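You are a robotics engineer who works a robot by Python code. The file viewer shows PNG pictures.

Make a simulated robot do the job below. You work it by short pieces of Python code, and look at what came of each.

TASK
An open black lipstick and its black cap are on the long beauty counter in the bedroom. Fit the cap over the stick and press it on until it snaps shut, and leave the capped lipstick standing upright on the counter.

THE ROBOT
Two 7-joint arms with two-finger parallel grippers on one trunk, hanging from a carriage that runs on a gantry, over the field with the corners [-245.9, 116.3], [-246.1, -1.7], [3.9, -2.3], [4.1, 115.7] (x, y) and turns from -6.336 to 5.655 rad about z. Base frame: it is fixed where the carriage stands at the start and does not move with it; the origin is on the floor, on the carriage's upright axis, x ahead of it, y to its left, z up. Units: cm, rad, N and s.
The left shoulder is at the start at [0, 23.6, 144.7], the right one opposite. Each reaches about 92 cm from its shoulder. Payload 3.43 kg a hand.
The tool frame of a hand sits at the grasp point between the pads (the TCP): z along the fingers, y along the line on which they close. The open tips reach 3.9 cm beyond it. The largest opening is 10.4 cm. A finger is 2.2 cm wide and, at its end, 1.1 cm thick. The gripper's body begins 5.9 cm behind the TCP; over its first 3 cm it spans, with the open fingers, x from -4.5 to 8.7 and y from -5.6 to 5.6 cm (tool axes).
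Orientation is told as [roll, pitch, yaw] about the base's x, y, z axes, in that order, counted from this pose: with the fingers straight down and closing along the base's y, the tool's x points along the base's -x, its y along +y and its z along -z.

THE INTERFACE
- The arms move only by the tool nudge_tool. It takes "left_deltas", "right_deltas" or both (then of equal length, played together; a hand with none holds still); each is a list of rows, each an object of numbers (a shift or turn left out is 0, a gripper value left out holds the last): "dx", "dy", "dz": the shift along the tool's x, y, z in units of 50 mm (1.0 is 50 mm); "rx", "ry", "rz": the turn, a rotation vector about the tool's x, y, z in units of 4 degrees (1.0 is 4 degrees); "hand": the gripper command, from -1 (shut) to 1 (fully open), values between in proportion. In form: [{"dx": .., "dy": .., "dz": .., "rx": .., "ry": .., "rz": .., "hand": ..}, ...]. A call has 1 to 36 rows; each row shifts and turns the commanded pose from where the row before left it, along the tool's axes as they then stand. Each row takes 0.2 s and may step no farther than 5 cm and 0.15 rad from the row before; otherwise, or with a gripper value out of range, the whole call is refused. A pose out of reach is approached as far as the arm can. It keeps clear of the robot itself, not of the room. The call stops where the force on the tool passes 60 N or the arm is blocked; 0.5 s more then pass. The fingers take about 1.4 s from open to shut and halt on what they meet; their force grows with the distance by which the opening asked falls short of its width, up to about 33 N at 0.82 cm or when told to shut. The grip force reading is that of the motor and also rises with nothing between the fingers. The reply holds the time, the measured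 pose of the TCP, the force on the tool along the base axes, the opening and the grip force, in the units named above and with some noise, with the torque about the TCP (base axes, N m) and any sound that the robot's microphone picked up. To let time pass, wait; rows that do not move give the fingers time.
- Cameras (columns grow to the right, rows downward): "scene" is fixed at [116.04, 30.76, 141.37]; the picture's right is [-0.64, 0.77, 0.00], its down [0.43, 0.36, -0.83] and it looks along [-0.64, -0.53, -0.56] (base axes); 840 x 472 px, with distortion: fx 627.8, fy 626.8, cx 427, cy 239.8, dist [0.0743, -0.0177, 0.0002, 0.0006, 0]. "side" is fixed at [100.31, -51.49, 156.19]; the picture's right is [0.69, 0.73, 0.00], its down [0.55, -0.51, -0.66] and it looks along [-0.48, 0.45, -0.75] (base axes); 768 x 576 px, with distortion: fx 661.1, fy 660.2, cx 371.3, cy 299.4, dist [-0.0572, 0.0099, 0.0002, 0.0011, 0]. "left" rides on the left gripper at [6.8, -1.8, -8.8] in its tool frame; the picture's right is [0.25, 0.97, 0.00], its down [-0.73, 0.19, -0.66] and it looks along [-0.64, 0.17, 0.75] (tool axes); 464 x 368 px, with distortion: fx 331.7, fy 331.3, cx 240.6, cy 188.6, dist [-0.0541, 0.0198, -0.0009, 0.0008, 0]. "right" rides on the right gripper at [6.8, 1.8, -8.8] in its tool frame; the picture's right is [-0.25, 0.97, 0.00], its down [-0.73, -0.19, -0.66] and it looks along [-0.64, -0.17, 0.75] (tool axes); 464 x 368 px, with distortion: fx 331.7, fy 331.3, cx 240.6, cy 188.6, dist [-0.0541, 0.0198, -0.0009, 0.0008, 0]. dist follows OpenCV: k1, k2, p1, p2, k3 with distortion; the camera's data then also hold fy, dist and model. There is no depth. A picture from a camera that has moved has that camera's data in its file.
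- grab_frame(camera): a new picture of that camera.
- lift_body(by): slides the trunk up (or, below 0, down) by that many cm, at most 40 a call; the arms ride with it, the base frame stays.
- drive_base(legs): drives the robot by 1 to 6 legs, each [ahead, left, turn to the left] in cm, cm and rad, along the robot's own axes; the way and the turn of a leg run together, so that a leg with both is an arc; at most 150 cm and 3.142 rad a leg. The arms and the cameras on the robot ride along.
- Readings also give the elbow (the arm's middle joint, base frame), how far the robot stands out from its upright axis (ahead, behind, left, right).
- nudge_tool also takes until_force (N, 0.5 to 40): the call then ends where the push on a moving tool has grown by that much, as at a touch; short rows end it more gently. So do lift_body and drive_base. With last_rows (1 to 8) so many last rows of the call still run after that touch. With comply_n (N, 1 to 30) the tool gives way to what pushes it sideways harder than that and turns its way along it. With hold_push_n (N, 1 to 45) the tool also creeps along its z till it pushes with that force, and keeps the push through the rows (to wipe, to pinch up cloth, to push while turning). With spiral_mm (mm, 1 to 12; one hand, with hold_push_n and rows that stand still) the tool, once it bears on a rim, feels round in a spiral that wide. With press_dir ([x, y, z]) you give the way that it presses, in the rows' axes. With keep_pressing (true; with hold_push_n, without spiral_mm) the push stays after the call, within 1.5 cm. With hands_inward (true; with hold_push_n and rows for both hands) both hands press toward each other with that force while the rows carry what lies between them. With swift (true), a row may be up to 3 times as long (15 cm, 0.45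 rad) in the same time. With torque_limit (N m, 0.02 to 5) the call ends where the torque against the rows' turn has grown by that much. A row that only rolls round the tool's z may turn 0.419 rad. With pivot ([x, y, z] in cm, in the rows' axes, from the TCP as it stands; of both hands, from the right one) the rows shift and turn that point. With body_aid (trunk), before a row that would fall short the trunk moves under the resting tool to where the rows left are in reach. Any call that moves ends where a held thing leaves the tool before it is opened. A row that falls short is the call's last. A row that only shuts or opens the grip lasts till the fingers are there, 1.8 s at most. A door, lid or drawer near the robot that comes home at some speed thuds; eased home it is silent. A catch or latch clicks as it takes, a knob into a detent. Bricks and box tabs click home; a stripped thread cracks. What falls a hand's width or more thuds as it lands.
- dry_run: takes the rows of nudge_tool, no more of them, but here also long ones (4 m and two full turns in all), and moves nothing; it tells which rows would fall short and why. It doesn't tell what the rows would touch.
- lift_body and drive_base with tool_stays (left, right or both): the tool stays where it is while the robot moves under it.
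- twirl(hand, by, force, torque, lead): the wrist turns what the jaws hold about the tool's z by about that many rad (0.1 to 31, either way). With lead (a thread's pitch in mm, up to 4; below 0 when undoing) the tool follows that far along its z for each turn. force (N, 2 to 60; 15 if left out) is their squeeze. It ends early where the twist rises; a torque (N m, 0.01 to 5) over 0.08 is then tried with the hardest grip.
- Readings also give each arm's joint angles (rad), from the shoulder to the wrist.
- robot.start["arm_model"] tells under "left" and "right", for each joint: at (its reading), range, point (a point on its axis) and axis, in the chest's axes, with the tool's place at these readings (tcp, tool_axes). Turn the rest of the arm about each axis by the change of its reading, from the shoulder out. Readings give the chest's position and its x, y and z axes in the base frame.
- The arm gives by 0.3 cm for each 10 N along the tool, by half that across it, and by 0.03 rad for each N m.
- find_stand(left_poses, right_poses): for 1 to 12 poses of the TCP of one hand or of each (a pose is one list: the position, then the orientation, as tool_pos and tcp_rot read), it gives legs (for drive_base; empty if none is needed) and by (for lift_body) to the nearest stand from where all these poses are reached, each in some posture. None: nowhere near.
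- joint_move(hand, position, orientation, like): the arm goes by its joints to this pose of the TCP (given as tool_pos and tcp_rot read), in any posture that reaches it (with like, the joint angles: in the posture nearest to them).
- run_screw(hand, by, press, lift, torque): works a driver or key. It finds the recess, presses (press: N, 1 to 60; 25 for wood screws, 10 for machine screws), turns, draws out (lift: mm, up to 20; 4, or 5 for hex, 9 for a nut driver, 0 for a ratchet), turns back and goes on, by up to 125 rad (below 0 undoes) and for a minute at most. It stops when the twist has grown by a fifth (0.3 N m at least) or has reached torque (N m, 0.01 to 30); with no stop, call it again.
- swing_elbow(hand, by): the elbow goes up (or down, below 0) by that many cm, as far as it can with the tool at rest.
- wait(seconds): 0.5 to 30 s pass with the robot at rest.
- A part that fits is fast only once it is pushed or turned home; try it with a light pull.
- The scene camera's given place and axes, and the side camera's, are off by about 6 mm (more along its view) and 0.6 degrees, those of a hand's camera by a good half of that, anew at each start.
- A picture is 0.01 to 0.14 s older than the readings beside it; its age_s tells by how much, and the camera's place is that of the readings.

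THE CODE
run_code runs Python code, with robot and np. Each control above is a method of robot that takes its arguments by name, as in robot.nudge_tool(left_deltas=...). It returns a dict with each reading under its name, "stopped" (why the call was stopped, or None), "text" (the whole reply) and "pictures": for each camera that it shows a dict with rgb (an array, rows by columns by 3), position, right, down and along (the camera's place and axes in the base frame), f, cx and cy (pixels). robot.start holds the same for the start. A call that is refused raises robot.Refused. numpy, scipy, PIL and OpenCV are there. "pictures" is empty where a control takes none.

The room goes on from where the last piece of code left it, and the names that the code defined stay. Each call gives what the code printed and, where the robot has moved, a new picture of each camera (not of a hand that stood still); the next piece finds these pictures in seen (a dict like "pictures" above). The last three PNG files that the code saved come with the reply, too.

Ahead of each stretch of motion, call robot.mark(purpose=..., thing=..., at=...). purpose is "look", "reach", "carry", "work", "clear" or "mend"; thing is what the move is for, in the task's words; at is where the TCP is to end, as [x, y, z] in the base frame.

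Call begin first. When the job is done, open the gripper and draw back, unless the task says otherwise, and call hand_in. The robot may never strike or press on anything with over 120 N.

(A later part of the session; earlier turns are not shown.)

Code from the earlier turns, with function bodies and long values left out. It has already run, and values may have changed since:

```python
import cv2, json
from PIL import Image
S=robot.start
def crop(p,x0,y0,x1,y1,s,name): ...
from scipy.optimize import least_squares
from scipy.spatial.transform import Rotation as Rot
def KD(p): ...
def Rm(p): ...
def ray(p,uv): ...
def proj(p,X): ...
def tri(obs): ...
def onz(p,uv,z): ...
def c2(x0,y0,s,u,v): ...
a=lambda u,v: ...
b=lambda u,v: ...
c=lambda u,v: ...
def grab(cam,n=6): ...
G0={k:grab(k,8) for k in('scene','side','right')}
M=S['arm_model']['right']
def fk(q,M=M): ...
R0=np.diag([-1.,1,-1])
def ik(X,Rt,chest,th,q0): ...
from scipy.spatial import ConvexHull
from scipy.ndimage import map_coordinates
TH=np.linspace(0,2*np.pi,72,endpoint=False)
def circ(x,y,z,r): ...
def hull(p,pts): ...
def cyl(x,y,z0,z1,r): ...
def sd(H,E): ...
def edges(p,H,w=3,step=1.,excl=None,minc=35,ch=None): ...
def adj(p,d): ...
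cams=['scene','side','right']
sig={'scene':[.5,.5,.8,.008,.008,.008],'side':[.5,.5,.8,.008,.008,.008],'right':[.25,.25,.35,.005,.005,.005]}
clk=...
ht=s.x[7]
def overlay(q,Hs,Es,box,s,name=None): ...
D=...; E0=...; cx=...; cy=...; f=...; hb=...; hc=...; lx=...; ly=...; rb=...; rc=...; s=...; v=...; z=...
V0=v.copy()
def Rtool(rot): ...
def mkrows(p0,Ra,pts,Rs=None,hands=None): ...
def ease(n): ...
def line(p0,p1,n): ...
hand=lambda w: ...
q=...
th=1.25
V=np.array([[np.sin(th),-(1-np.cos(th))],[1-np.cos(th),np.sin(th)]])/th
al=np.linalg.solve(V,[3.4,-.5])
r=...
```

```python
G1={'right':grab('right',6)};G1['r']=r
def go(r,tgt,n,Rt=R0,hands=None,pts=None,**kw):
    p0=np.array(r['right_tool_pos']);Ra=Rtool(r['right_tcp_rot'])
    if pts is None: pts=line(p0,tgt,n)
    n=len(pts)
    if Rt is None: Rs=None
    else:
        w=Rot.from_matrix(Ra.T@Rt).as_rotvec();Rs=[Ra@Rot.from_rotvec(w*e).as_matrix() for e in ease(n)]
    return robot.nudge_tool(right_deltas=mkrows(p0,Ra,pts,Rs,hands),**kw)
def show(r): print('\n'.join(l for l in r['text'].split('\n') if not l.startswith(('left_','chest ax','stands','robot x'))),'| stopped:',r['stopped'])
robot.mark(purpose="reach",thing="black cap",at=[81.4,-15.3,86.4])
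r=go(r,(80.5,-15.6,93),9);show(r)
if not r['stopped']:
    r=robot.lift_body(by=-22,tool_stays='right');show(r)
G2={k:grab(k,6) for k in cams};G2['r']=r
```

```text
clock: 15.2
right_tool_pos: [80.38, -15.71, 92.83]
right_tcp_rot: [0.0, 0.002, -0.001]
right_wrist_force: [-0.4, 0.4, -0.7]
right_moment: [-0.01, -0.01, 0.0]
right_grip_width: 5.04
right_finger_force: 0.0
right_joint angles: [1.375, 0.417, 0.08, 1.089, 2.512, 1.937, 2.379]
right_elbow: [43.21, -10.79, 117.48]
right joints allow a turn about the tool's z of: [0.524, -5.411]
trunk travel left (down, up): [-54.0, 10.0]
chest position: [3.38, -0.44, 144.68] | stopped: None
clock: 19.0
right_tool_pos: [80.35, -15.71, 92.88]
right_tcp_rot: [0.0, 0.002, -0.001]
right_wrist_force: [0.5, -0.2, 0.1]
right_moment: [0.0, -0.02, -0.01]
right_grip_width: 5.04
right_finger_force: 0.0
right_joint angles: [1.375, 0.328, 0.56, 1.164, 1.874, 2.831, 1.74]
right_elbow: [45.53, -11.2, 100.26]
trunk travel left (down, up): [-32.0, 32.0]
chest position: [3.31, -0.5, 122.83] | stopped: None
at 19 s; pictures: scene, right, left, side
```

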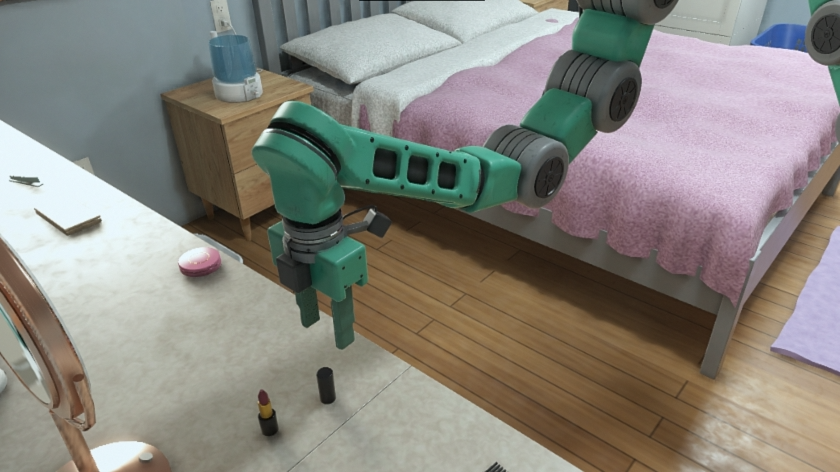

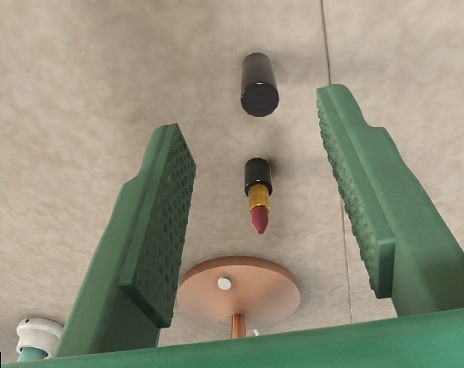

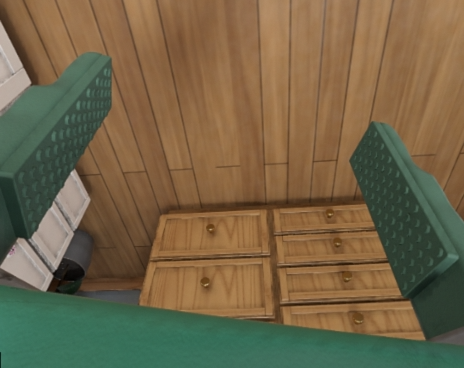

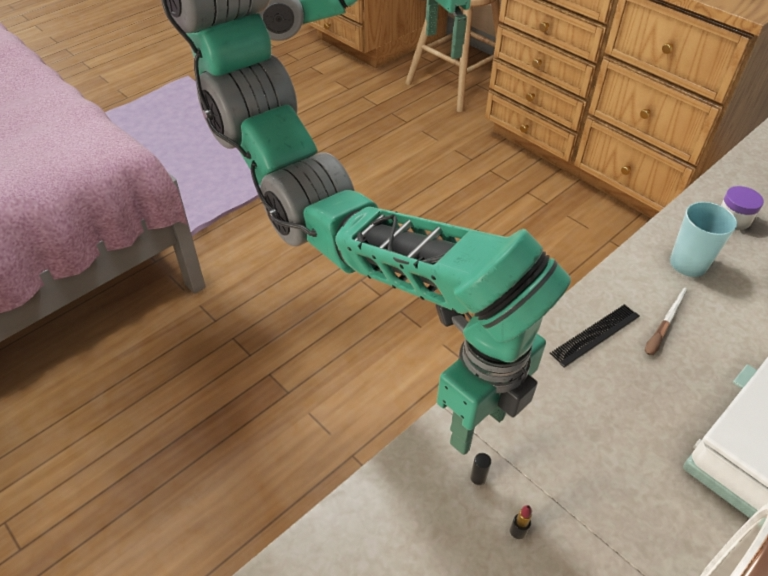

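```python
views=[('scene',G0['scene']),('side',G0['side']),('right',G0['right']),('right',G2['right'])]
def bundle(v,views,extra=None,its=3,w0=7):
    for it in range(its):
        cx,cy,lx,ly,z,hc,hb,rc,rb=v[:9];D=v[9:27].reshape(3,6);Es=[]
        for k,p in views:
            q=adj(p,D[cams.index(k)]);Hs=hull(q,cyl(lx,ly,z+hb,z+ht,.8));w=w0 if it==0 else 3
            Es.append((edges(q,hull(q,cyl(cx,cy,z,z+hc,rc)),w=w),edges(q,hull(q,cyl(lx,ly,z,z+hb,rb)),w=w,excl=lambda u:sd(Hs,u[None])[0]<3)))
        def f(v):
            cx,cy,lx,ly,z,hc,hb,rc,rb=v[:9];D=v[9:27].reshape(3,6);B=v[27:30];r=[[(hb-2.6)/.03],B/.3]
            for i,k in enumerate(cams): r.append(D[i]/sig[k])
            for (k,p),E in zip(views,Es):
                i=cams.index(k);q=adj(p,D[i]);r+=[(sd(hull(q,cyl(cx,cy,z,z+hc,rc)),E[0])-B[i])/.7,(sd(hull(q,cyl(lx,ly,z,z+hb,rb)),E[1])-B[i])/.7]
            if extra: r.append(extra(v))
            return np.concatenate(r)
        s=least_squares(f,v,x_scale='jac',loss='soft_l1',f_scale=2);v=s.x
    print(v[:9].round(3),np.sqrt(np.diag(np.linalg.inv(s.jac.T@s.jac)))[:9].round(3),v[9:27].reshape(3,6).round(3),v[27:].round(2),np.std(s.fun)*.7,sep='\n')
    return v,Es
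V1,Es=bundle(np.r_[V0,0,0,0],views)
cx,cy,lx,ly,z,hc,hb,rc,rb=V1[:9];D=V1[9:27].reshape(3,6)
def tips(r):
    p0=np.array(r['right_tool_pos']);R=Rtool(r['right_tcp_rot']);w=r['right_grip_width']/2
    return [np.array([p0+R@np.array([x,s_*y,3.9]) for x,y in[(1.1,w),(-1.1,w),(-1.1,w+1.1),(1.1,w+1.1)]]) for s_ in(-1,1)]
for i,(k,box,sc) in enumerate(zip(cams,[(280,290,380,410),(430,400,520,500),(130,40,400,250)],(8,8,4))):
    q=adj(G2[k],D[i]);overlay(q,[hull(q,cyl(cx,cy,z,z+hc,rc)),hull(q,cyl(lx,ly,z,z+hb,rb)),hull(q,cyl(lx,ly,z+hb,z+4.8,.74))]+[proj(q,t) for t in tips(r)],[],box,sc,'abc'[i]+'.png')
```

```text
[ 81.618 -15.06   89.387 -16.87   80.528   4.596   2.6     0.992   0.976]
[0.275 0.235 0.279 0.236 0.348 0.041 0.03  0.012 0.014]
[[-0.075 -0.645 -0.629 -0.006  0.001 -0.008]
 [ 0.314 -0.252  0.112 -0.009 -0.     0.004]
 [-0.058 -0.109  0.304  0.001  0.001 -0.002]]
[-0.18 -0.31 -0.06]
0.23116303553354633
at 19 s; pictures: a.png, b.png, c.png
```

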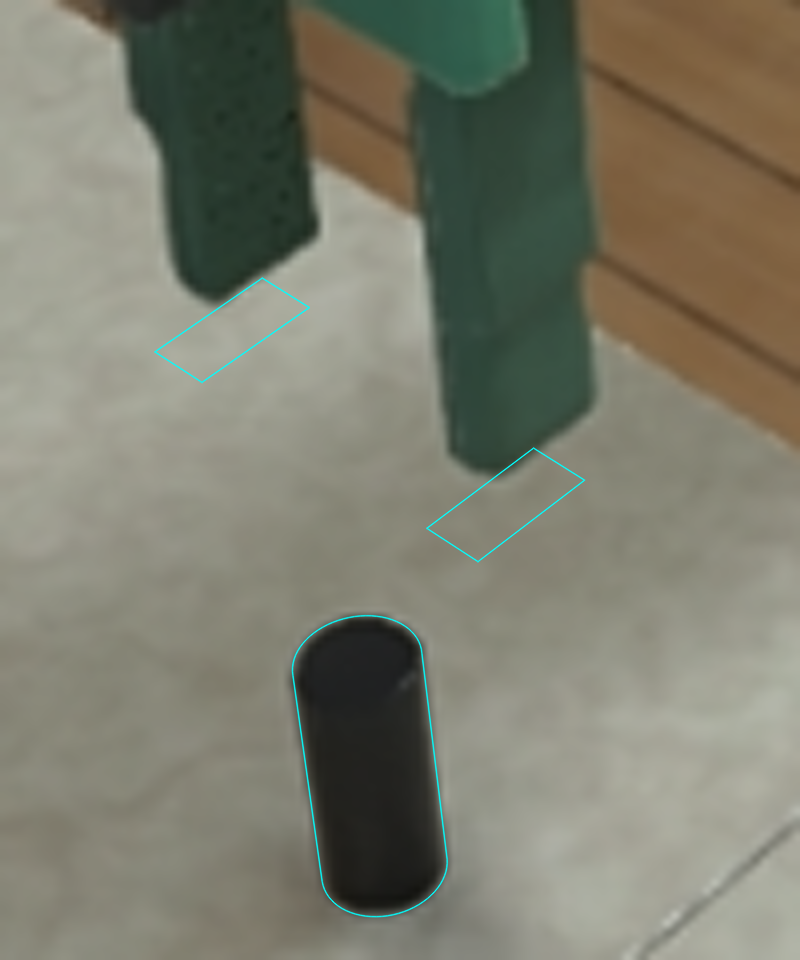

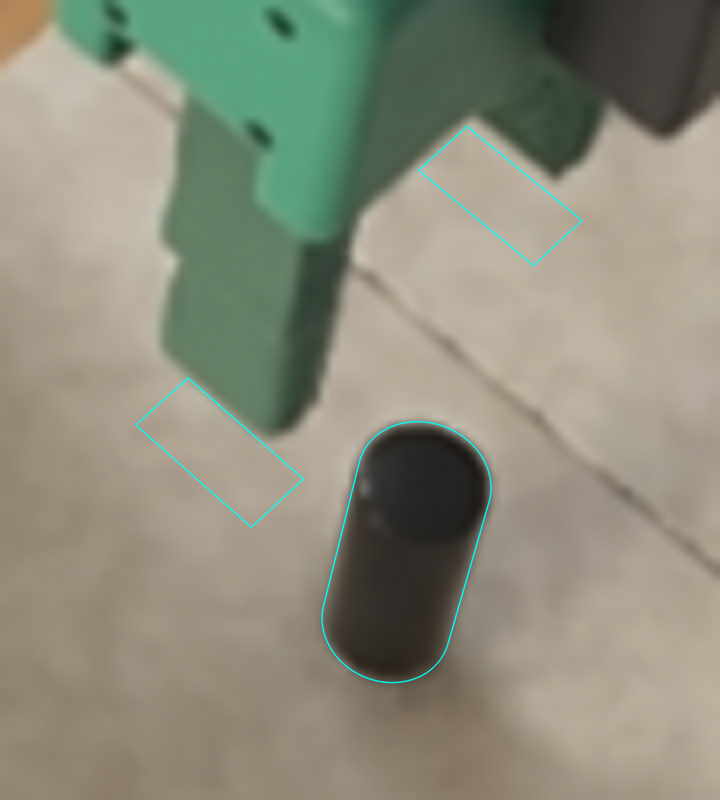

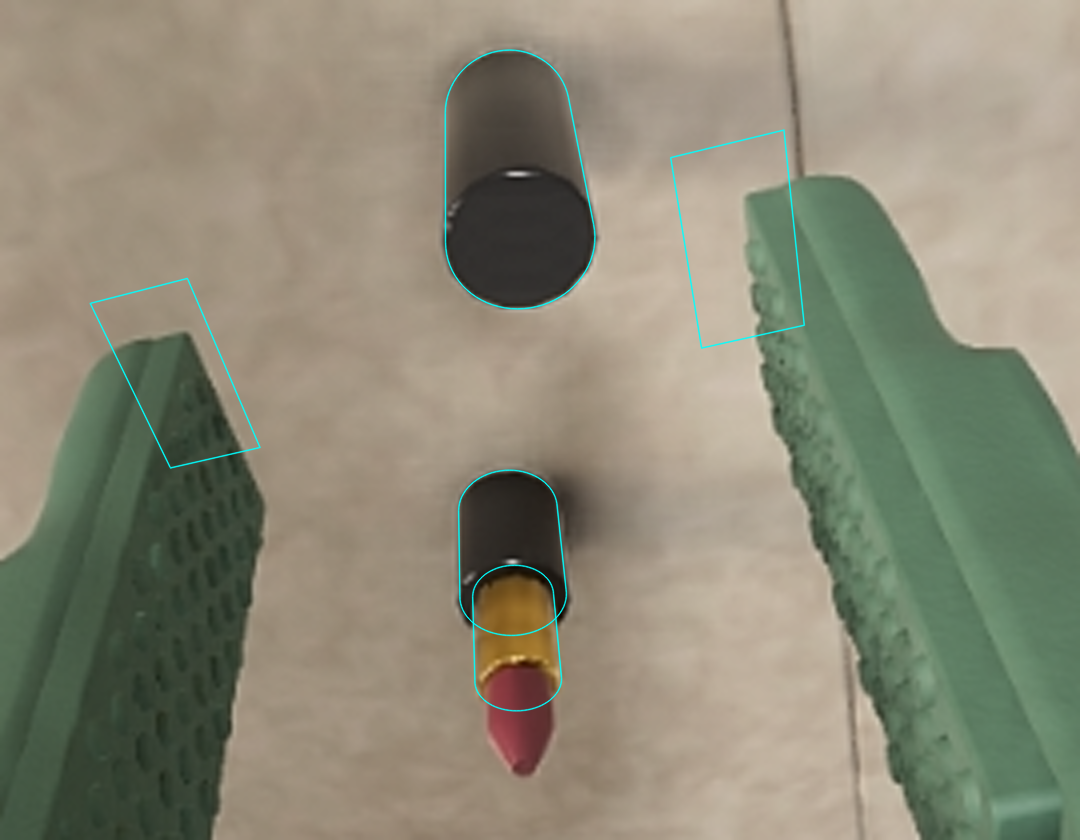

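```python
crop(G0['right'],0,30,464,330,3,'a.png')
crop(G2['right'],100,60,420,340,4,'b.png')
crop(G0['scene'],570,110,740,215,6,'c.png')
# (cam, picture, reading, side, x sign, outer, uv)
FO=[('right',G2['right'],r,-1,1,0,c2(130,40,4,188,332)),('right',G2['right'],r,-1,-1,0,c2(130,40,4,265,503)),('right',G2['right'],r,1,1,0,c2(130,40,4,745,196)),('right',G2['right'],r,1,-1,0,c2(130,40,4,766,385)),
('scene',G2['scene'],r,-1,1,0,c2(280,290,8,320,236)),('scene',G2['scene'],r,-1,-1,0,c2(280,290,8,217,303)),('scene',G2['scene'],r,1,-1,0,c2(280,290,8,448,455)),
('side',G2['side'],r,1,-1,0,c2(430,400,8,556,179)),('side',G2['side'],r,-1,-1,0,c2(430,400,8,318,402))]
def extra(v):
    D=v[9:27].reshape(3,6);L,hw,dg=v[30:33];out=[(L-3.9)/1.,(hw-1.1)/.1,dg/.1]
    for k,p,rr,sy,sx,_,uv in FO:
        X=np.array(rr['right_tool_pos'])+Rtool(rr['right_tcp_rot'])@np.array([sx*hw,sy*(rr['right_grip_width']/2+dg),L])
        out+=list((proj(adj(p,D[cams.index(k)]),X)[0]-uv)/(1. if k=='right' else .6))
    return np.array(out)
V2,Es=bundle(np.r_[V1,3.5,1.1,0],views,extra,w0=3);print(extra(V2).round(1))
```

```text
[ 81.844 -15.453  89.623 -17.269  80.245   4.609   2.6     0.998   0.98 ]
[0.026 0.022 0.045 0.027 0.336 0.041 0.03  0.012 0.014]
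[[-0.212 -0.459 -0.482 -0.006  0.005 -0.01 ]
 [ 0.117 -0.113  0.004 -0.005 -0.001  0.004]
 [-0.378 -0.015  0.675 -0.     0.001 -0.002]]
[-0.21 -0.32 -0.08  2.64  1.04  0.08]
0.24152986136026752
[-1.3 -0.6  0.8  0.1 -0.3 -0.3 -0.4 -0.5  0.1  0.5  1.6 -0.2  0.1  0.
  0.7  0.7  0.1 -0.3  0.1 -0.5 -0.3]
at 19 s; pictures: a.png, b.png, c.png
```

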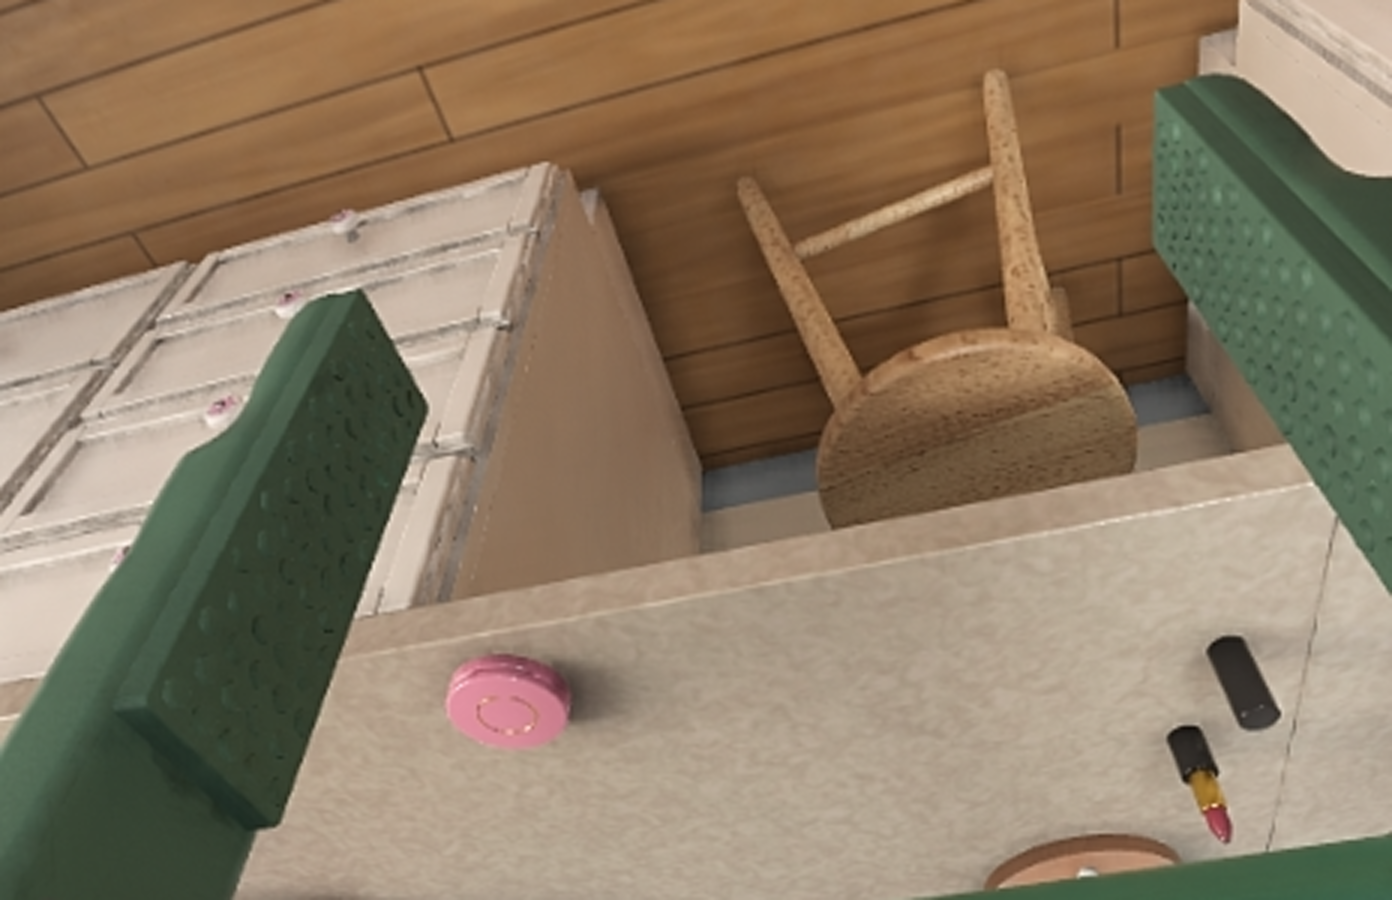

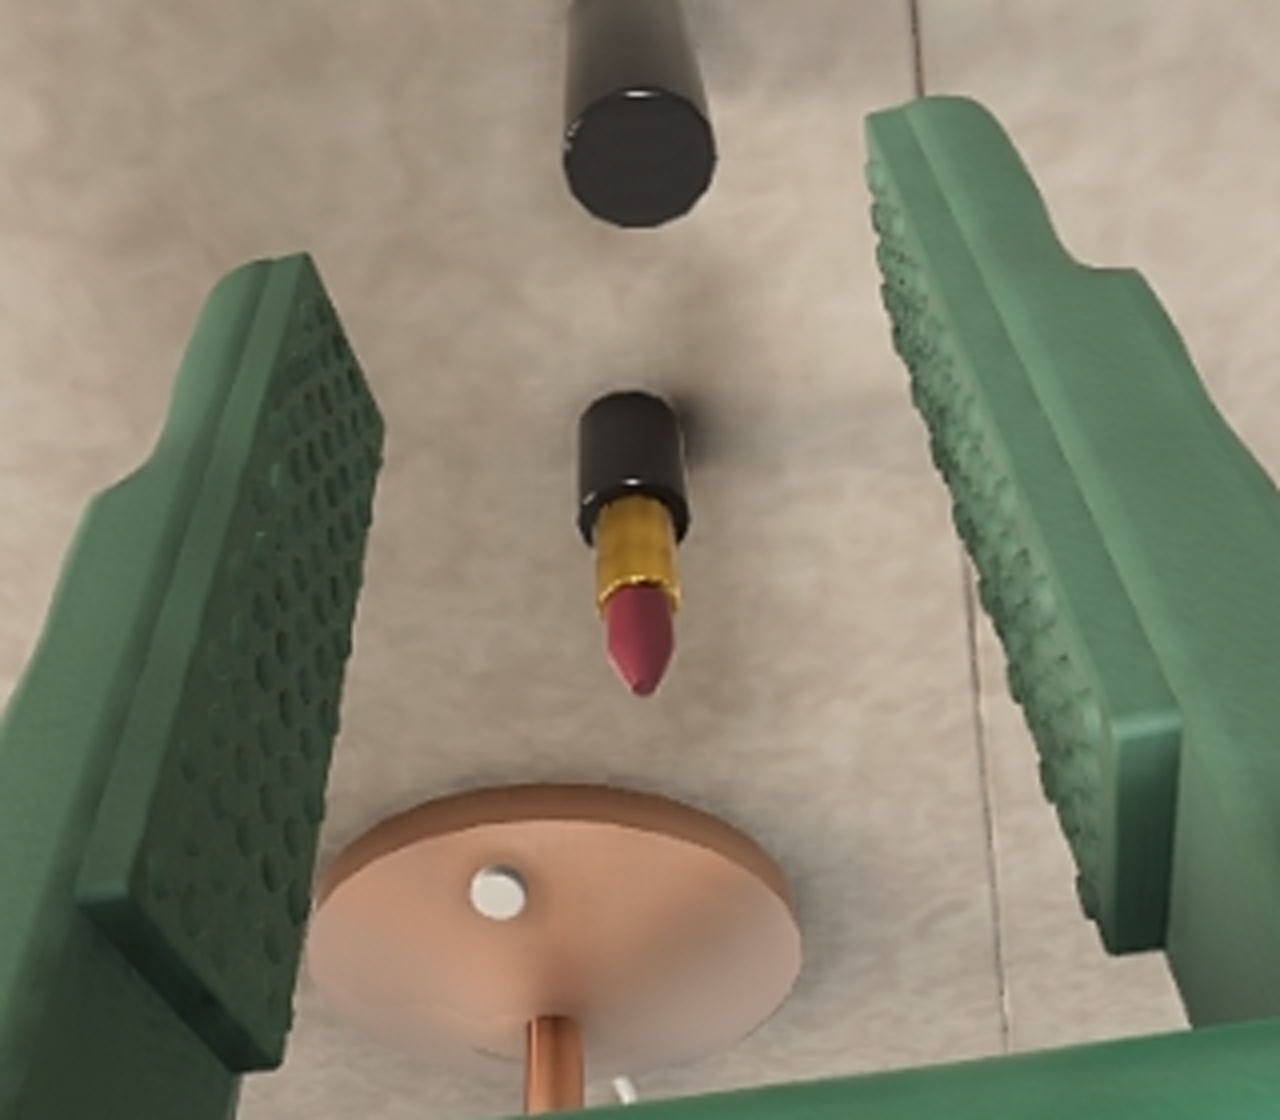

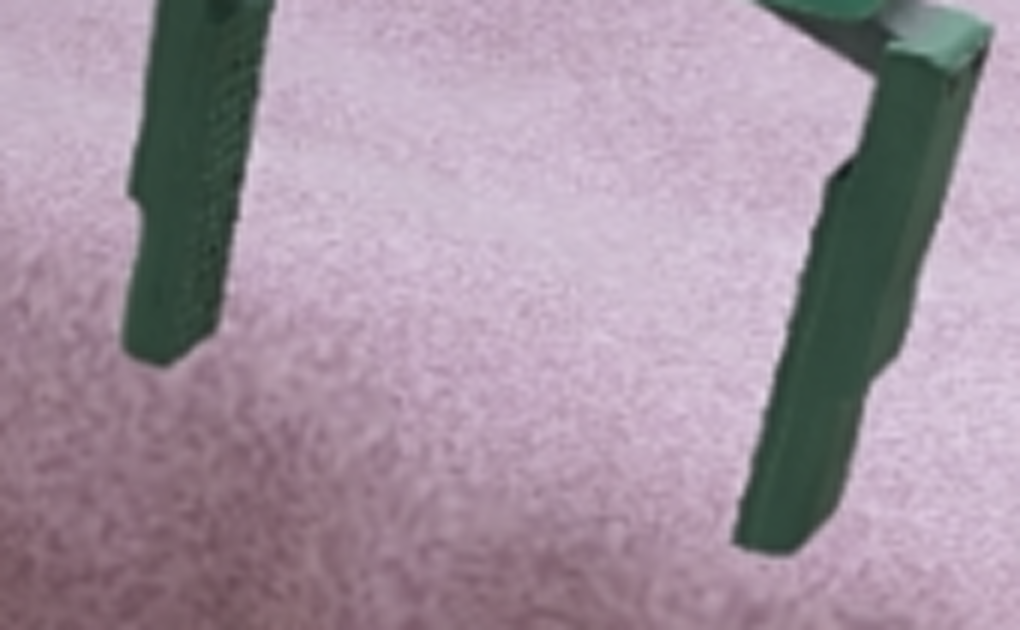

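```python
r2=r
FO=[(k,p,rr,sy,sx,0,uv) for k,p,rr,sy,sx,_,uv in FO[:9]]
FO+=[('right',G2['right'],r2,-1,1,1,c2(100,60,4,126,900)),('right',G2['right'],r2,-1,-1,1,c2(100,60,4,278,1067)),('right',G2['right'],r2,1,1,1,c2(100,60,4,1113,728)),('right',G2['right'],r2,1,-1,1,c2(100,60,4,1110,955))]
FO+=[('right',G0['right'],S,sy,sx,rear,c2(0,30,3,*uv)) for sy,sx,rear,uv in[(-1,1,0,(360,288)),(-1,-1,0,(429,408)),(-1,1,1,(146,708)),(-1,-1,1,(279,824)),(1,1,0,(1155,91)),(1,-1,0,(1154,244))]]
def extra(v):
    D=v[9:27].reshape(3,6);L,hw,dg,Lo,PL=v[30:35];out=[(L-3.9)/1.,(hw-1.1)/.1,dg/.1,(Lo-3.9)/1.]
    for k,p,rr,sy,sx,rear,uv in FO:
        X=np.array(rr['right_tool_pos'])+Rtool(rr['right_tcp_rot'])@np.array([sx*hw,sy*(rr['right_grip_width']/2+dg),(Lo if rr is S else L)-rear*PL])
        out+=list((proj(adj(p,D[cams.index(k)]),X)[0]-uv)/(1. if k=='right' else .6))
    return np.array(out)
V3,Es=bundle(np.r_[V2,3,5.5],views,extra,w0=3);print(extra(V3).round(1))
for p,rr in((G0['right'],S),(G1['right'],G1['r']),(G2['right'],r2)):
    R=Rtool(rr['right_tcp_rot']);print(R.T@(p['position']-rr['right_tool_pos']),(Rm(p)@R).round(4))
```

```text
[ 81.837 -15.407  89.61  -17.223  80.185   4.624   2.6     0.997   0.982]
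[0.022 0.019 0.041 0.024 0.318 0.038 0.03  0.011 0.013]
[[-0.253 -0.546 -0.465 -0.005  0.004 -0.008]
 [ 0.076 -0.033  0.104 -0.005 -0.002  0.004]
 [-0.377 -0.027  0.72  -0.002  0.    -0.004]]
[-0.21 -0.34 -0.09  2.68  1.04  0.08  3.62  6.94]
0.30263148042923343
[-1.2 -0.6  0.8 -0.3 -0.7  0.2 -1.   0.  -1.1  0.1 -0.   1.6 -0.5 -0.2
 -0.3  0.4  0.5  0.  -0.5  0.3 -0.8 -0.  -0.6 -1.5 -0.7  0.3 -0.6  1.1
 -0.8 -0.3  2.  -0.   1.  -0.9  1.  -0.3  0.6  2.2  3.5 -0.8  2.9 -1.4]
[ 6.7894832   1.64793155 -8.86844628] [[-0.2536  0.9673 -0.0011]
 [-0.7297 -0.1921 -0.6563]
 [-0.635  -0.1656  0.7545]]
[ 6.87450032  1.80271812 -8.82641222] [[-2.540e-01  9.672e-01  2.000e-04]
 [-7.285e-01 -1.911e-01 -6.578e-01]
 [-6.362e-01 -1.672e-01  7.532e-01]]
[ 6.80961301  1.8032091  -8.89639858] [[-2.548e-01  9.670e-01 -7.000e-04]
 [-7.292e-01 -1.927e-01 -6.567e-01]
 [-6.351e-01 -1.668e-01  7.542e-01]]
at 19 s; pictures: none, as the robot has not moved
```

```python
robot.mark(purpose="reach",thing="black cap",at=[81.84,-15.42,84.3])
r=go(r,(81.84,-15.42,84.3),8,hands=[hand(3.8)]*8);show(r);r3=r
G3={k:grab(k,6) for k in cams}
cx,cy,lx,ly,z,hc,hb,rc,rb=V3[:9];D=V3[9:27].reshape(3,6)
def pads(r,L,hw=1.04,dg=.08,PL=6.94):
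    p0=np.array(r['right_tool_pos']);R=Rtool(r['right_tcp_rot']);w=r['right_grip_width']/2+dg
    return [np.array([p0+R@np.array([x,s_*w,zz]) for x,zz in[(hw,L),(-hw,L),(-hw,L-PL),(hw,L-PL)]]) for s_ in(-1,1)]
for i,(k,box,sc) in enumerate(zip(cams,[(250,330,370,450),(440,420,560,550),(130,60,400,340)],(8,8,4))):
    q=adj(G3[k],D[i]);overlay(q,[hull(q,cyl(cx,cy,z,z+hc,rc)),hull(q,cyl(lx,ly,z,z+hb,rb))]+[proj(q,t) for t in pads(r,2.46)],[],box,sc,'abc'[i]+'.png')
```

```text
clock: 21.0
right_tool_pos: [82.01, -15.46, 84.22]
right_tcp_rot: [0.0, 0.002, -0.001]
right_wrist_force: [0.7, -1.0, 0.1]
right_moment: [0.02, 0.05, 0.01]
right_grip_width: 3.79
right_finger_force: 0.1
right_joint angles: [1.367, 0.436, 0.232, 1.21, 2.229, 2.405, 2.103]
right_elbow: [45.35, -10.91, 97.83]
right joints allow a turn about the tool's z of: [0.873, -5.236]
trunk travel left (down, up): [-32.0, 32.0]
chest position: [3.31, -0.5, 122.84] | stopped: None
at 21 s; pictures: scene, right, side, a.png, b.png, c.png
```

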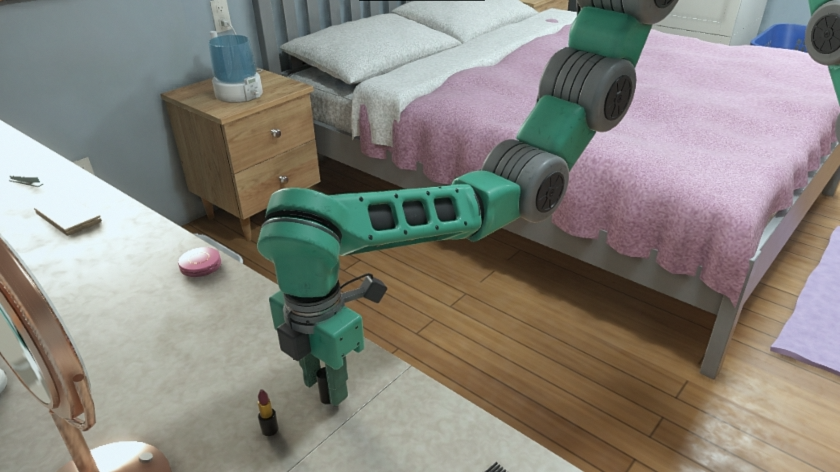

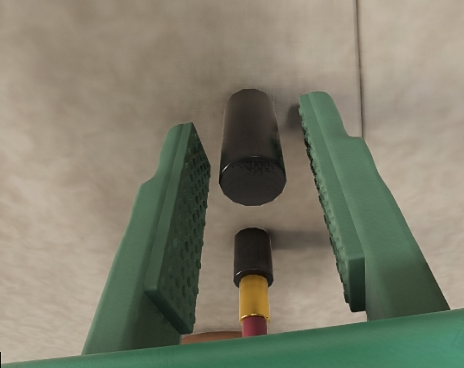

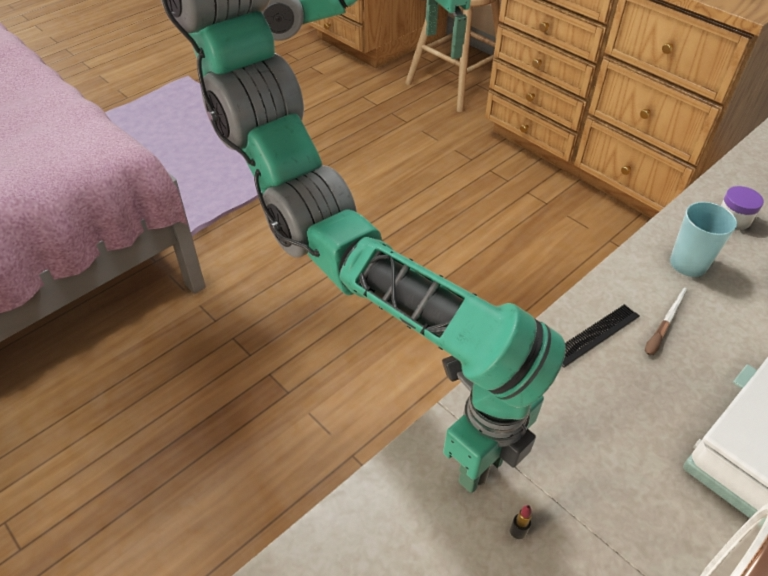

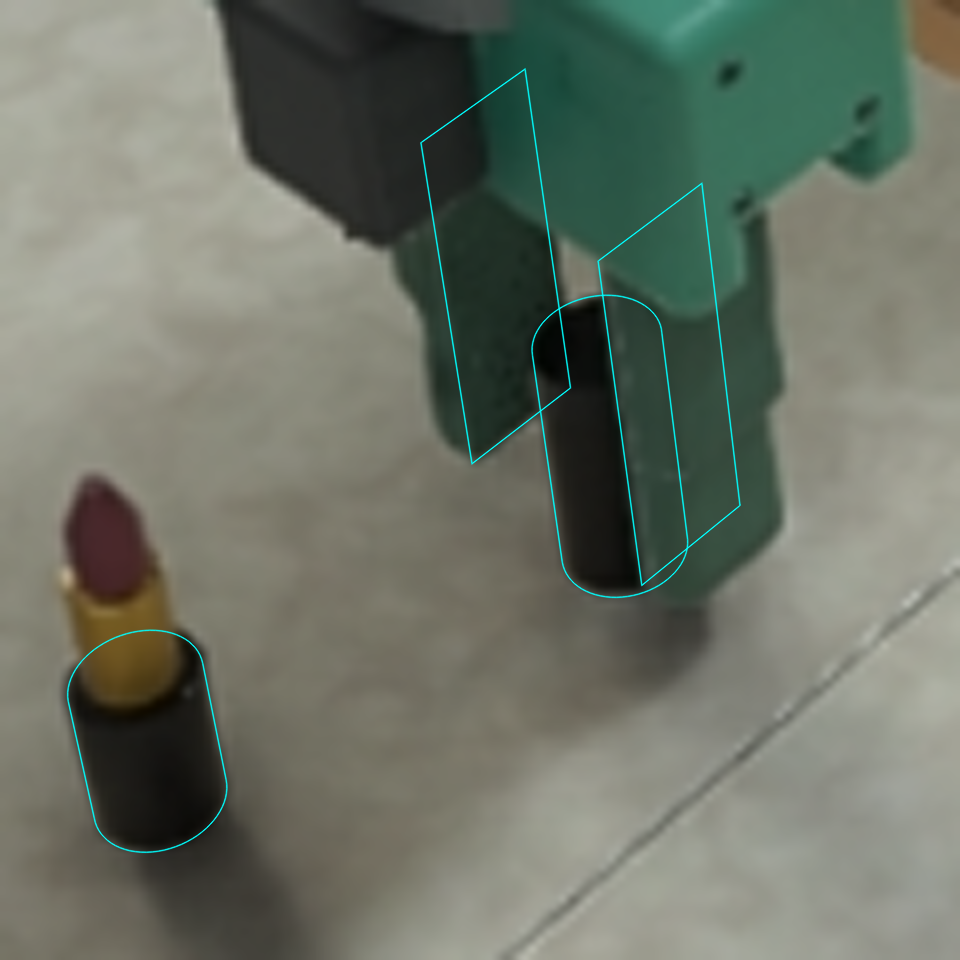

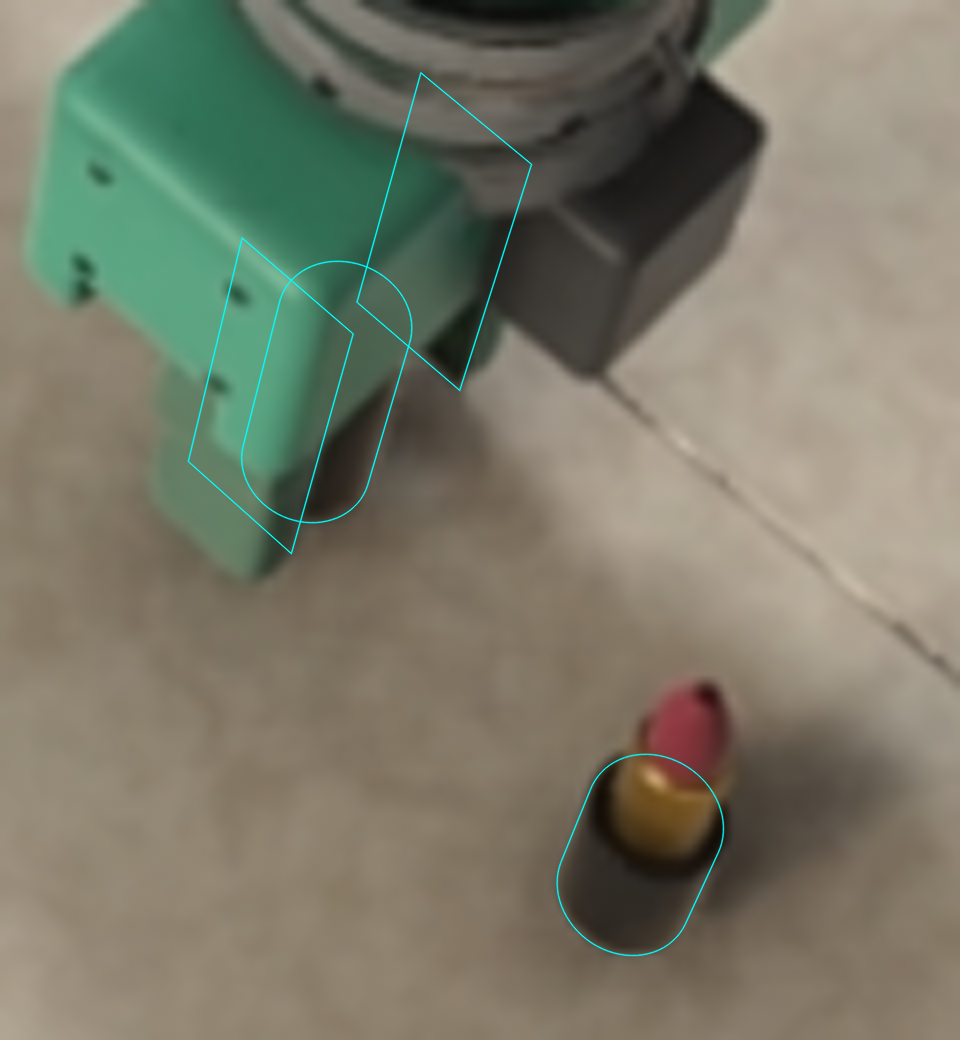

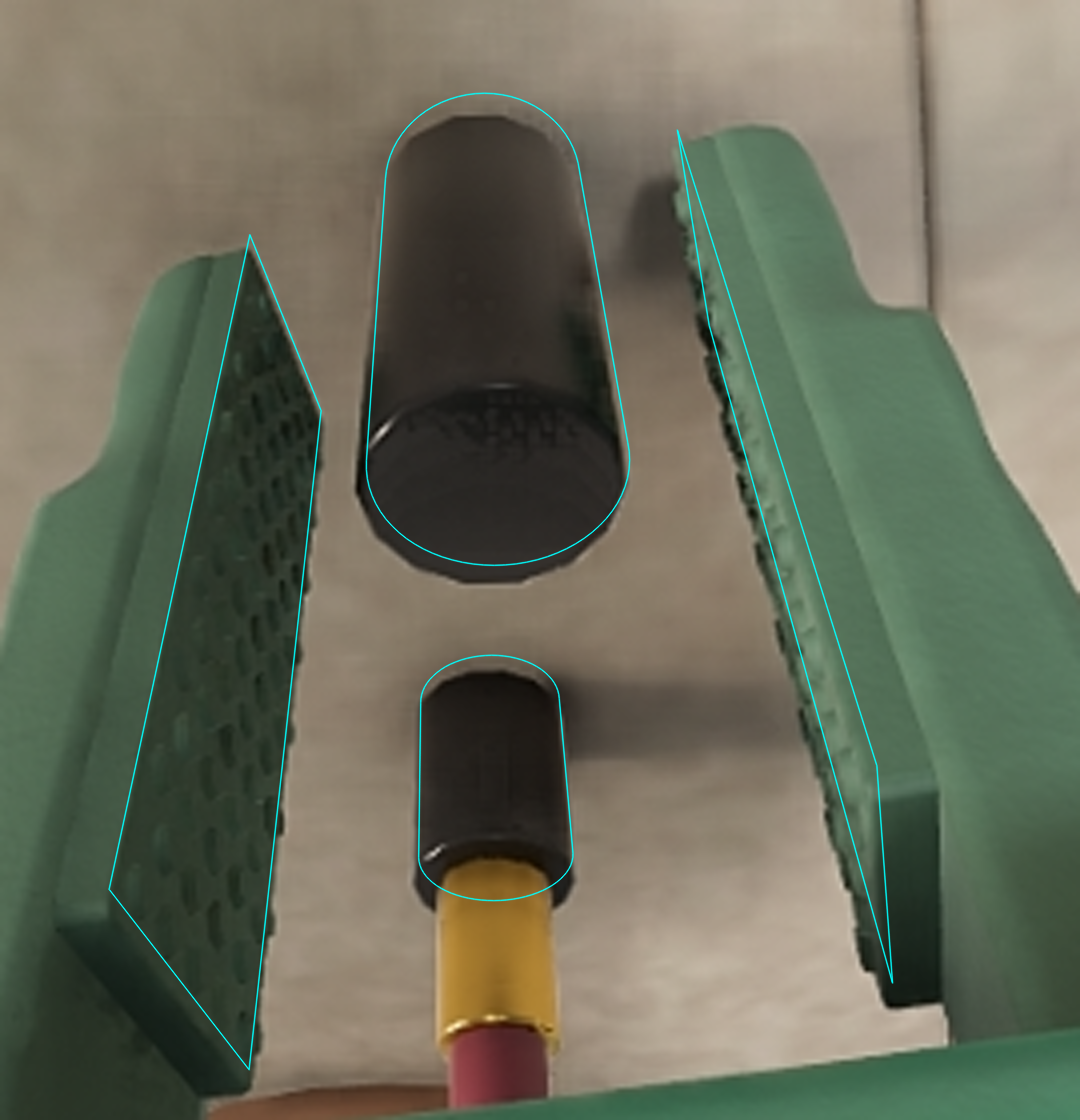

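```python
R=Rtool(r3['right_tcp_rot']);print(R.T@(G3['right']['position']-r3['right_tool_pos']),R.T@(r3['pictures']['right']['position']-r3['right_tool_pos']),R.T@(seen['right']['position']-r3['right_tool_pos']))
print(R.T@(r2['pictures']['right']['position']-r2['right_tool_pos']) if r2['pictures'] else None)
# wrist camera in a frame fixed to the tool (origin TCP, axes as base when the tool points down)
Rn=np.mean([Rm(p)@Rtool(rr['right_tcp_rot']) for p,rr in((G0['right'],S),(G1['right'],G1['r']),(G2['right'],r2),(G3['right'],r3))],0)
def wcam(p,tcp=(0,0,0),rot=(0,0,0)):
    R=Rtool(rot);q=dict(p);q['position']=np.array(tcp)+R@np.array([6.8,1.79,-8.83]);q['right'],q['down'],q['along']=Rn@R.T;return q
q=adj(wcam(G3['right']),D[2])
u=np.r_[0,0,7.78,-1.8,-4.05,4.62,2.6,1.0,.98]
for it in range(3):
    Hs=hull(q,cyl(u[2],u[3],u[4]+2.6,u[4]+ht,.8))
    Ec=edges(q,hull(q,cyl(u[0],u[1],u[4],u[4]+u[5],u[7])),w=6 if it==0 else 3,minc=25);Eb=edges(q,hull(q,cyl(u[2],u[3],u[4],u[4]+u[6],u[8])),w=6 if it==0 else 3,excl=lambda a:sd(Hs,a[None])[0]<2)
    s=least_squares(lambda u:np.r_[sd(hull(q,cyl(u[0],u[1],u[4],u[4]+u[5],u[7])),Ec)+.09,sd(hull(q,cyl(u[2],u[3],u[4],u[4]+u[6],u[8])),Eb)+.09,(u[6]-2.6)/.2,(np.hypot(u[2]-u[0],u[3]-u[1])-np.hypot(lx-cx,ly-cy))/.01],u,loss='soft_l1',f_scale=.5);u=s.x
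print(u.round(3),np.std(s.fun));U3=u
```

```text
Traceback (most recent call last):
  File "code13", line 2, in <module>
    R=Rtool(r3['right_tcp_rot']);print(R.T@(G3['right']['position']-r3['right_tool_pos']),R.T@(r3['pictures']['right']['position']-r3['right_tool_pos']),R.T@(seen['right']['position']-r3['right_tool_pos']))
                                                                                               ~~~~~~~~~~~~~~^^^^^^^^^
KeyError: 'right'
at 21 s; pictures: none, as the robot has not moved
```

```python
R=Rtool(r3['right_tcp_rot']);print(R.T@(G3['right']['position']-r3['right_tool_pos']))
Rn=np.mean([Rm(p)@Rtool(rr['right_tcp_rot']) for p,rr in((G0['right'],S),(G1['right'],G1['r']),(G2['right'],r2),(G3['right'],r3))],0)
def wcam(p,tcp=(0,0,0),rot=(0,0,0)):
    R=Rtool(rot);q=dict(p);q['position']=np.array(tcp)+R@np.array([6.8,1.79,-8.83]);q['right'],q['down'],q['along']=Rn@R.T;return q
q=adj(wcam(G3['right']),D[2])
u=np.r_[0,0,7.78,-1.8,-4.05,4.62,2.6,1.0,.98]
for it in range(3):
    Hs=hull(q,cyl(u[2],u[3],u[4]+2.6,u[4]+ht,.8))
    Ec=edges(q,hull(q,cyl(u[0],u[1],u[4],u[4]+u[5],u[7])),w=6 if it==0 else 3,minc=25);Eb=edges(q,hull(q,cyl(u[2],u[3],u[4],u[4]+u[6],u[8])),w=6 if it==0 else 3,excl=lambda a:sd(Hs,a[None])[0]<2)
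    s=least_squares(lambda u:np.r_[sd(hull(q,cyl(u[0],u[1],u[4],u[4]+u[5],u[7])),Ec)+.09,sd(hull(q,cyl(u[2],u[3],u[4],u[4]+u[6],u[8])),Eb)+.09,(u[6]-2.6)/.2,(np.hypot(u[2]-u[0],u[3]-u[1])-np.hypot(lx-cx,ly-cy))/.01],u,loss='soft_l1',f_scale=.5);u=s.x
print(u.round(3),np.std(s.fun));U3=u
overlay(q,[hull(q,cyl(u[0],u[1],u[4],u[4]+u[5],u[7])),hull(q,cyl(u[2],u[3],u[4],u[4]+u[6],u[8])),hull(q,cyl(u[2],u[3],u[4]+u[6],u[4]+4.7,.72))],[],(200,70,310,340),5,'a.png');
```

```text
[ 6.74971316  1.74326913 -8.97651854]
[-0.06   0.009  7.721 -1.774 -4.055  4.472  2.713  1.03   1.009] 0.3243650289399023
at 21 s; pictures: a.png
```

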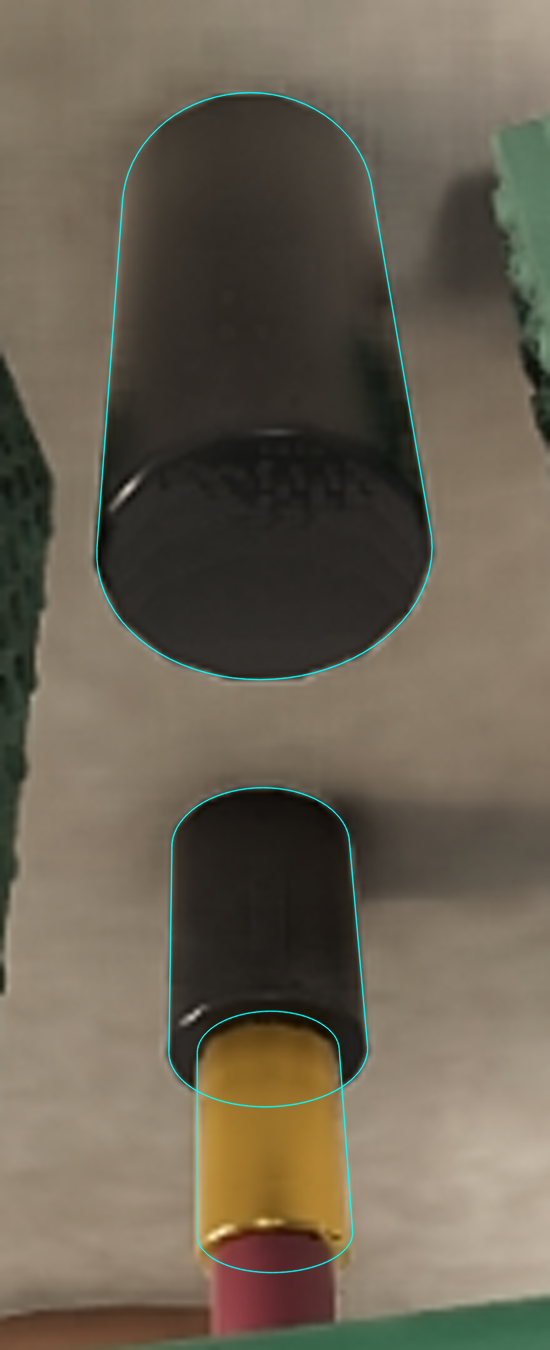

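```python
robot.mark(purpose="reach",thing="black cap",at=[81.9,-15.45,84.25])
r=robot.nudge_tool(right_deltas=[{'hand':hand(2.6)},{'hand':-1}]);show(r);r4=r
G4={k:grab(k,6) for k in cams}
q=adj(wcam(G4['right']),D[2]);u=U3
overlay(q,[hull(q,cyl(u[0],u[1],u[4],u[4]+u[5],u[7])),hull(q,cyl(u[2],u[3],u[4],u[4]+u[6],u[8]))],[],(170,70,350,340),4,'a.png');
```

```text
clock: 22.4
right_tool_pos: [82.02, -15.46, 84.24]
right_tcp_rot: [0.0, 0.002, -0.001]
right_wrist_force: [0.4, -0.2, 0.1]
right_mean force: [-0.03, 0.18, 0.15]
right_moment: [0.01, -0.03, -0.04]
right_grip_width: 2.19
right_finger_force: 33.5
right_joint angles: [1.367, 0.436, 0.232, 1.211, 2.229, 2.405, 2.103]
right_elbow: [45.35, -10.91, 97.83]
right joints allow a turn about the tool's z of: [0.873, -5.236]
trunk travel left (down, up): [-32.0, 32.0]
chest position: [3.32, -0.5, 122.84] | stopped: None
at 22 s; pictures: scene, right, side, a.png
```

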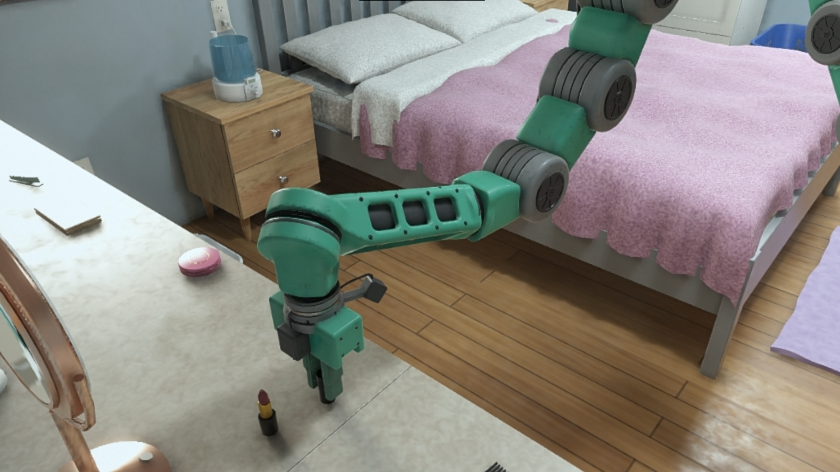

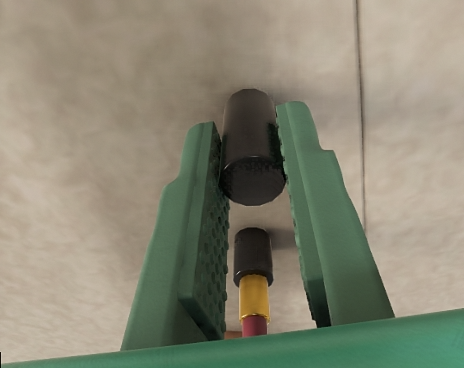

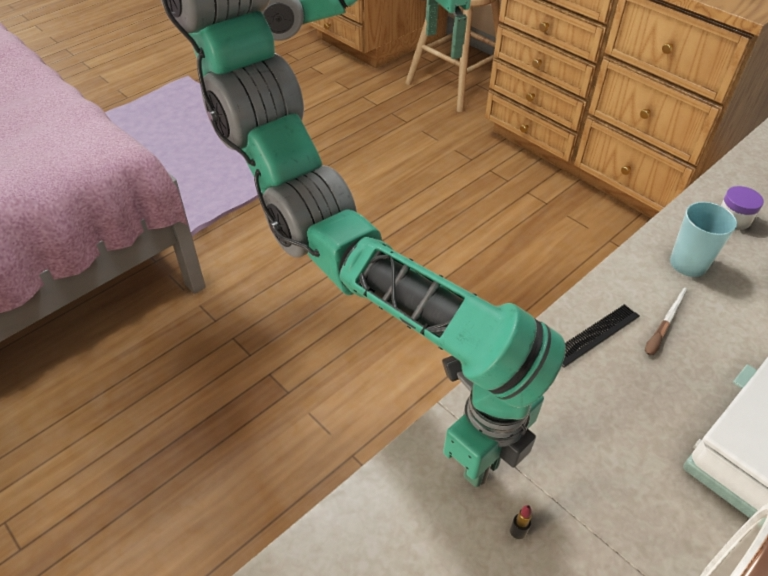

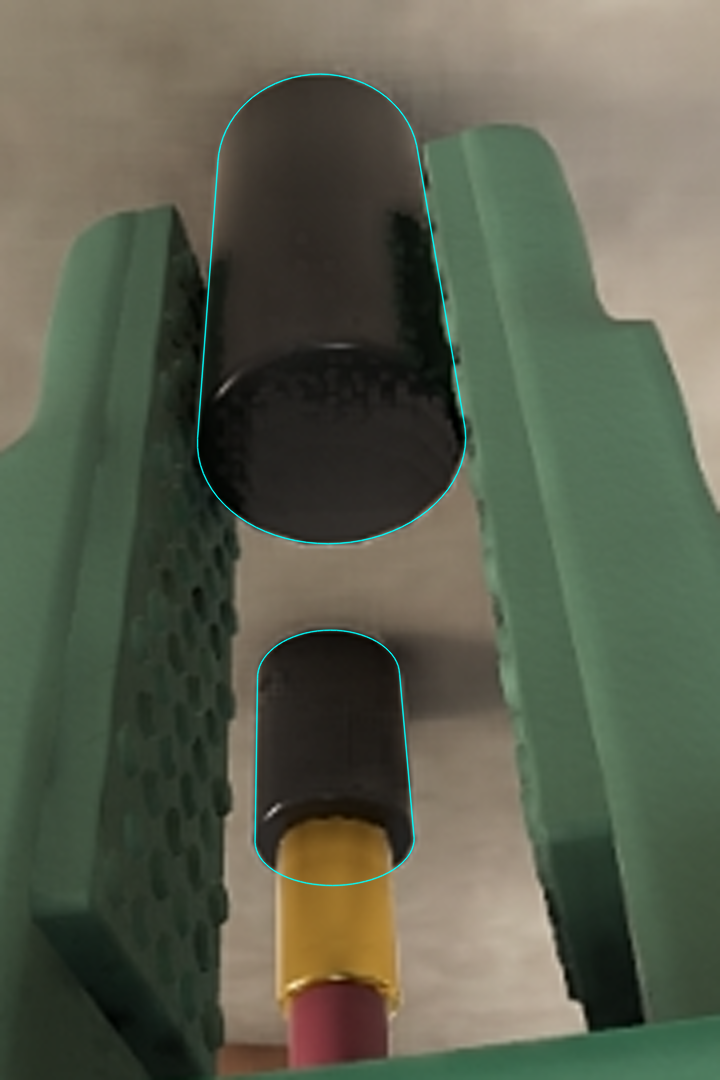

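```python
dxy=U3[2:4]-U3[0:2];Ls=np.linalg.norm(dxy);e=np.r_[dxy/Ls,0]
B=np.array([[0,0],[0,8],[2,9.2],[Ls,7.6]]);t=ease(13)[:,None]
sz=(1-t)**3*B[0]+3*(1-t)**2*t*B[1]+3*(1-t)*t**2*B[2]+t**3*B[3]
pts=[e*s_+np.array([0,0,z_]) for s_,z_ in sz]
rows=mkrows([0,0,0],R0,pts)
d=robot.dry_run(right_deltas=rows)['text'];print(d)
if 'every row' in d:
    robot.mark(purpose="carry",thing="black cap",at=[89.75,-17.25,87.0])
    r=robot.nudge_tool(right_deltas=rows);show(r);r5=r
    G5={k:grab(k,8) for k in cams}
    q=adj(wcam(G5['right']),D[2]);u=U3
    overlay(q,[hull(q,cyl(u[0],u[1],u[4],u[4]+u[5],u[7])),hull(q,cyl(u[0],u[1],u[4]-7.6,u[4]-7.6+u[6],u[8]))],[],(190,20,320,220),5,'a.png');
    crop(G5['scene'],220,330,310,445,9,'b.png');crop(G5['side'],490,460,570,550,10,'c.png')
```

```text
every row is in reach
clock: 25.5
right_tool_pos: [89.54, -17.13, 92.0]
right_tcp_rot: [0.0, -0.005, -0.003]
right_wrist_force: [0.3, -0.2, -0.8]
right_moment: [0.03, 0.02, 0.02]
right_grip_width: 2.19
right_finger_force: 32.7
right_joint angles: [1.381, 0.824, 0.147, 0.901, 2.25, 2.375, 2.11]
right_elbow: [52.51, -12.4, 106.02]
right joints allow a turn about the tool's z of: [0.873, -5.236]
trunk travel left (down, up): [-32.0, 32.0]
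chest position: [3.3, -0.5, 122.84] | stopped: None
at 25 s; pictures: scene, right, side, a.png, b.png, c.png
```

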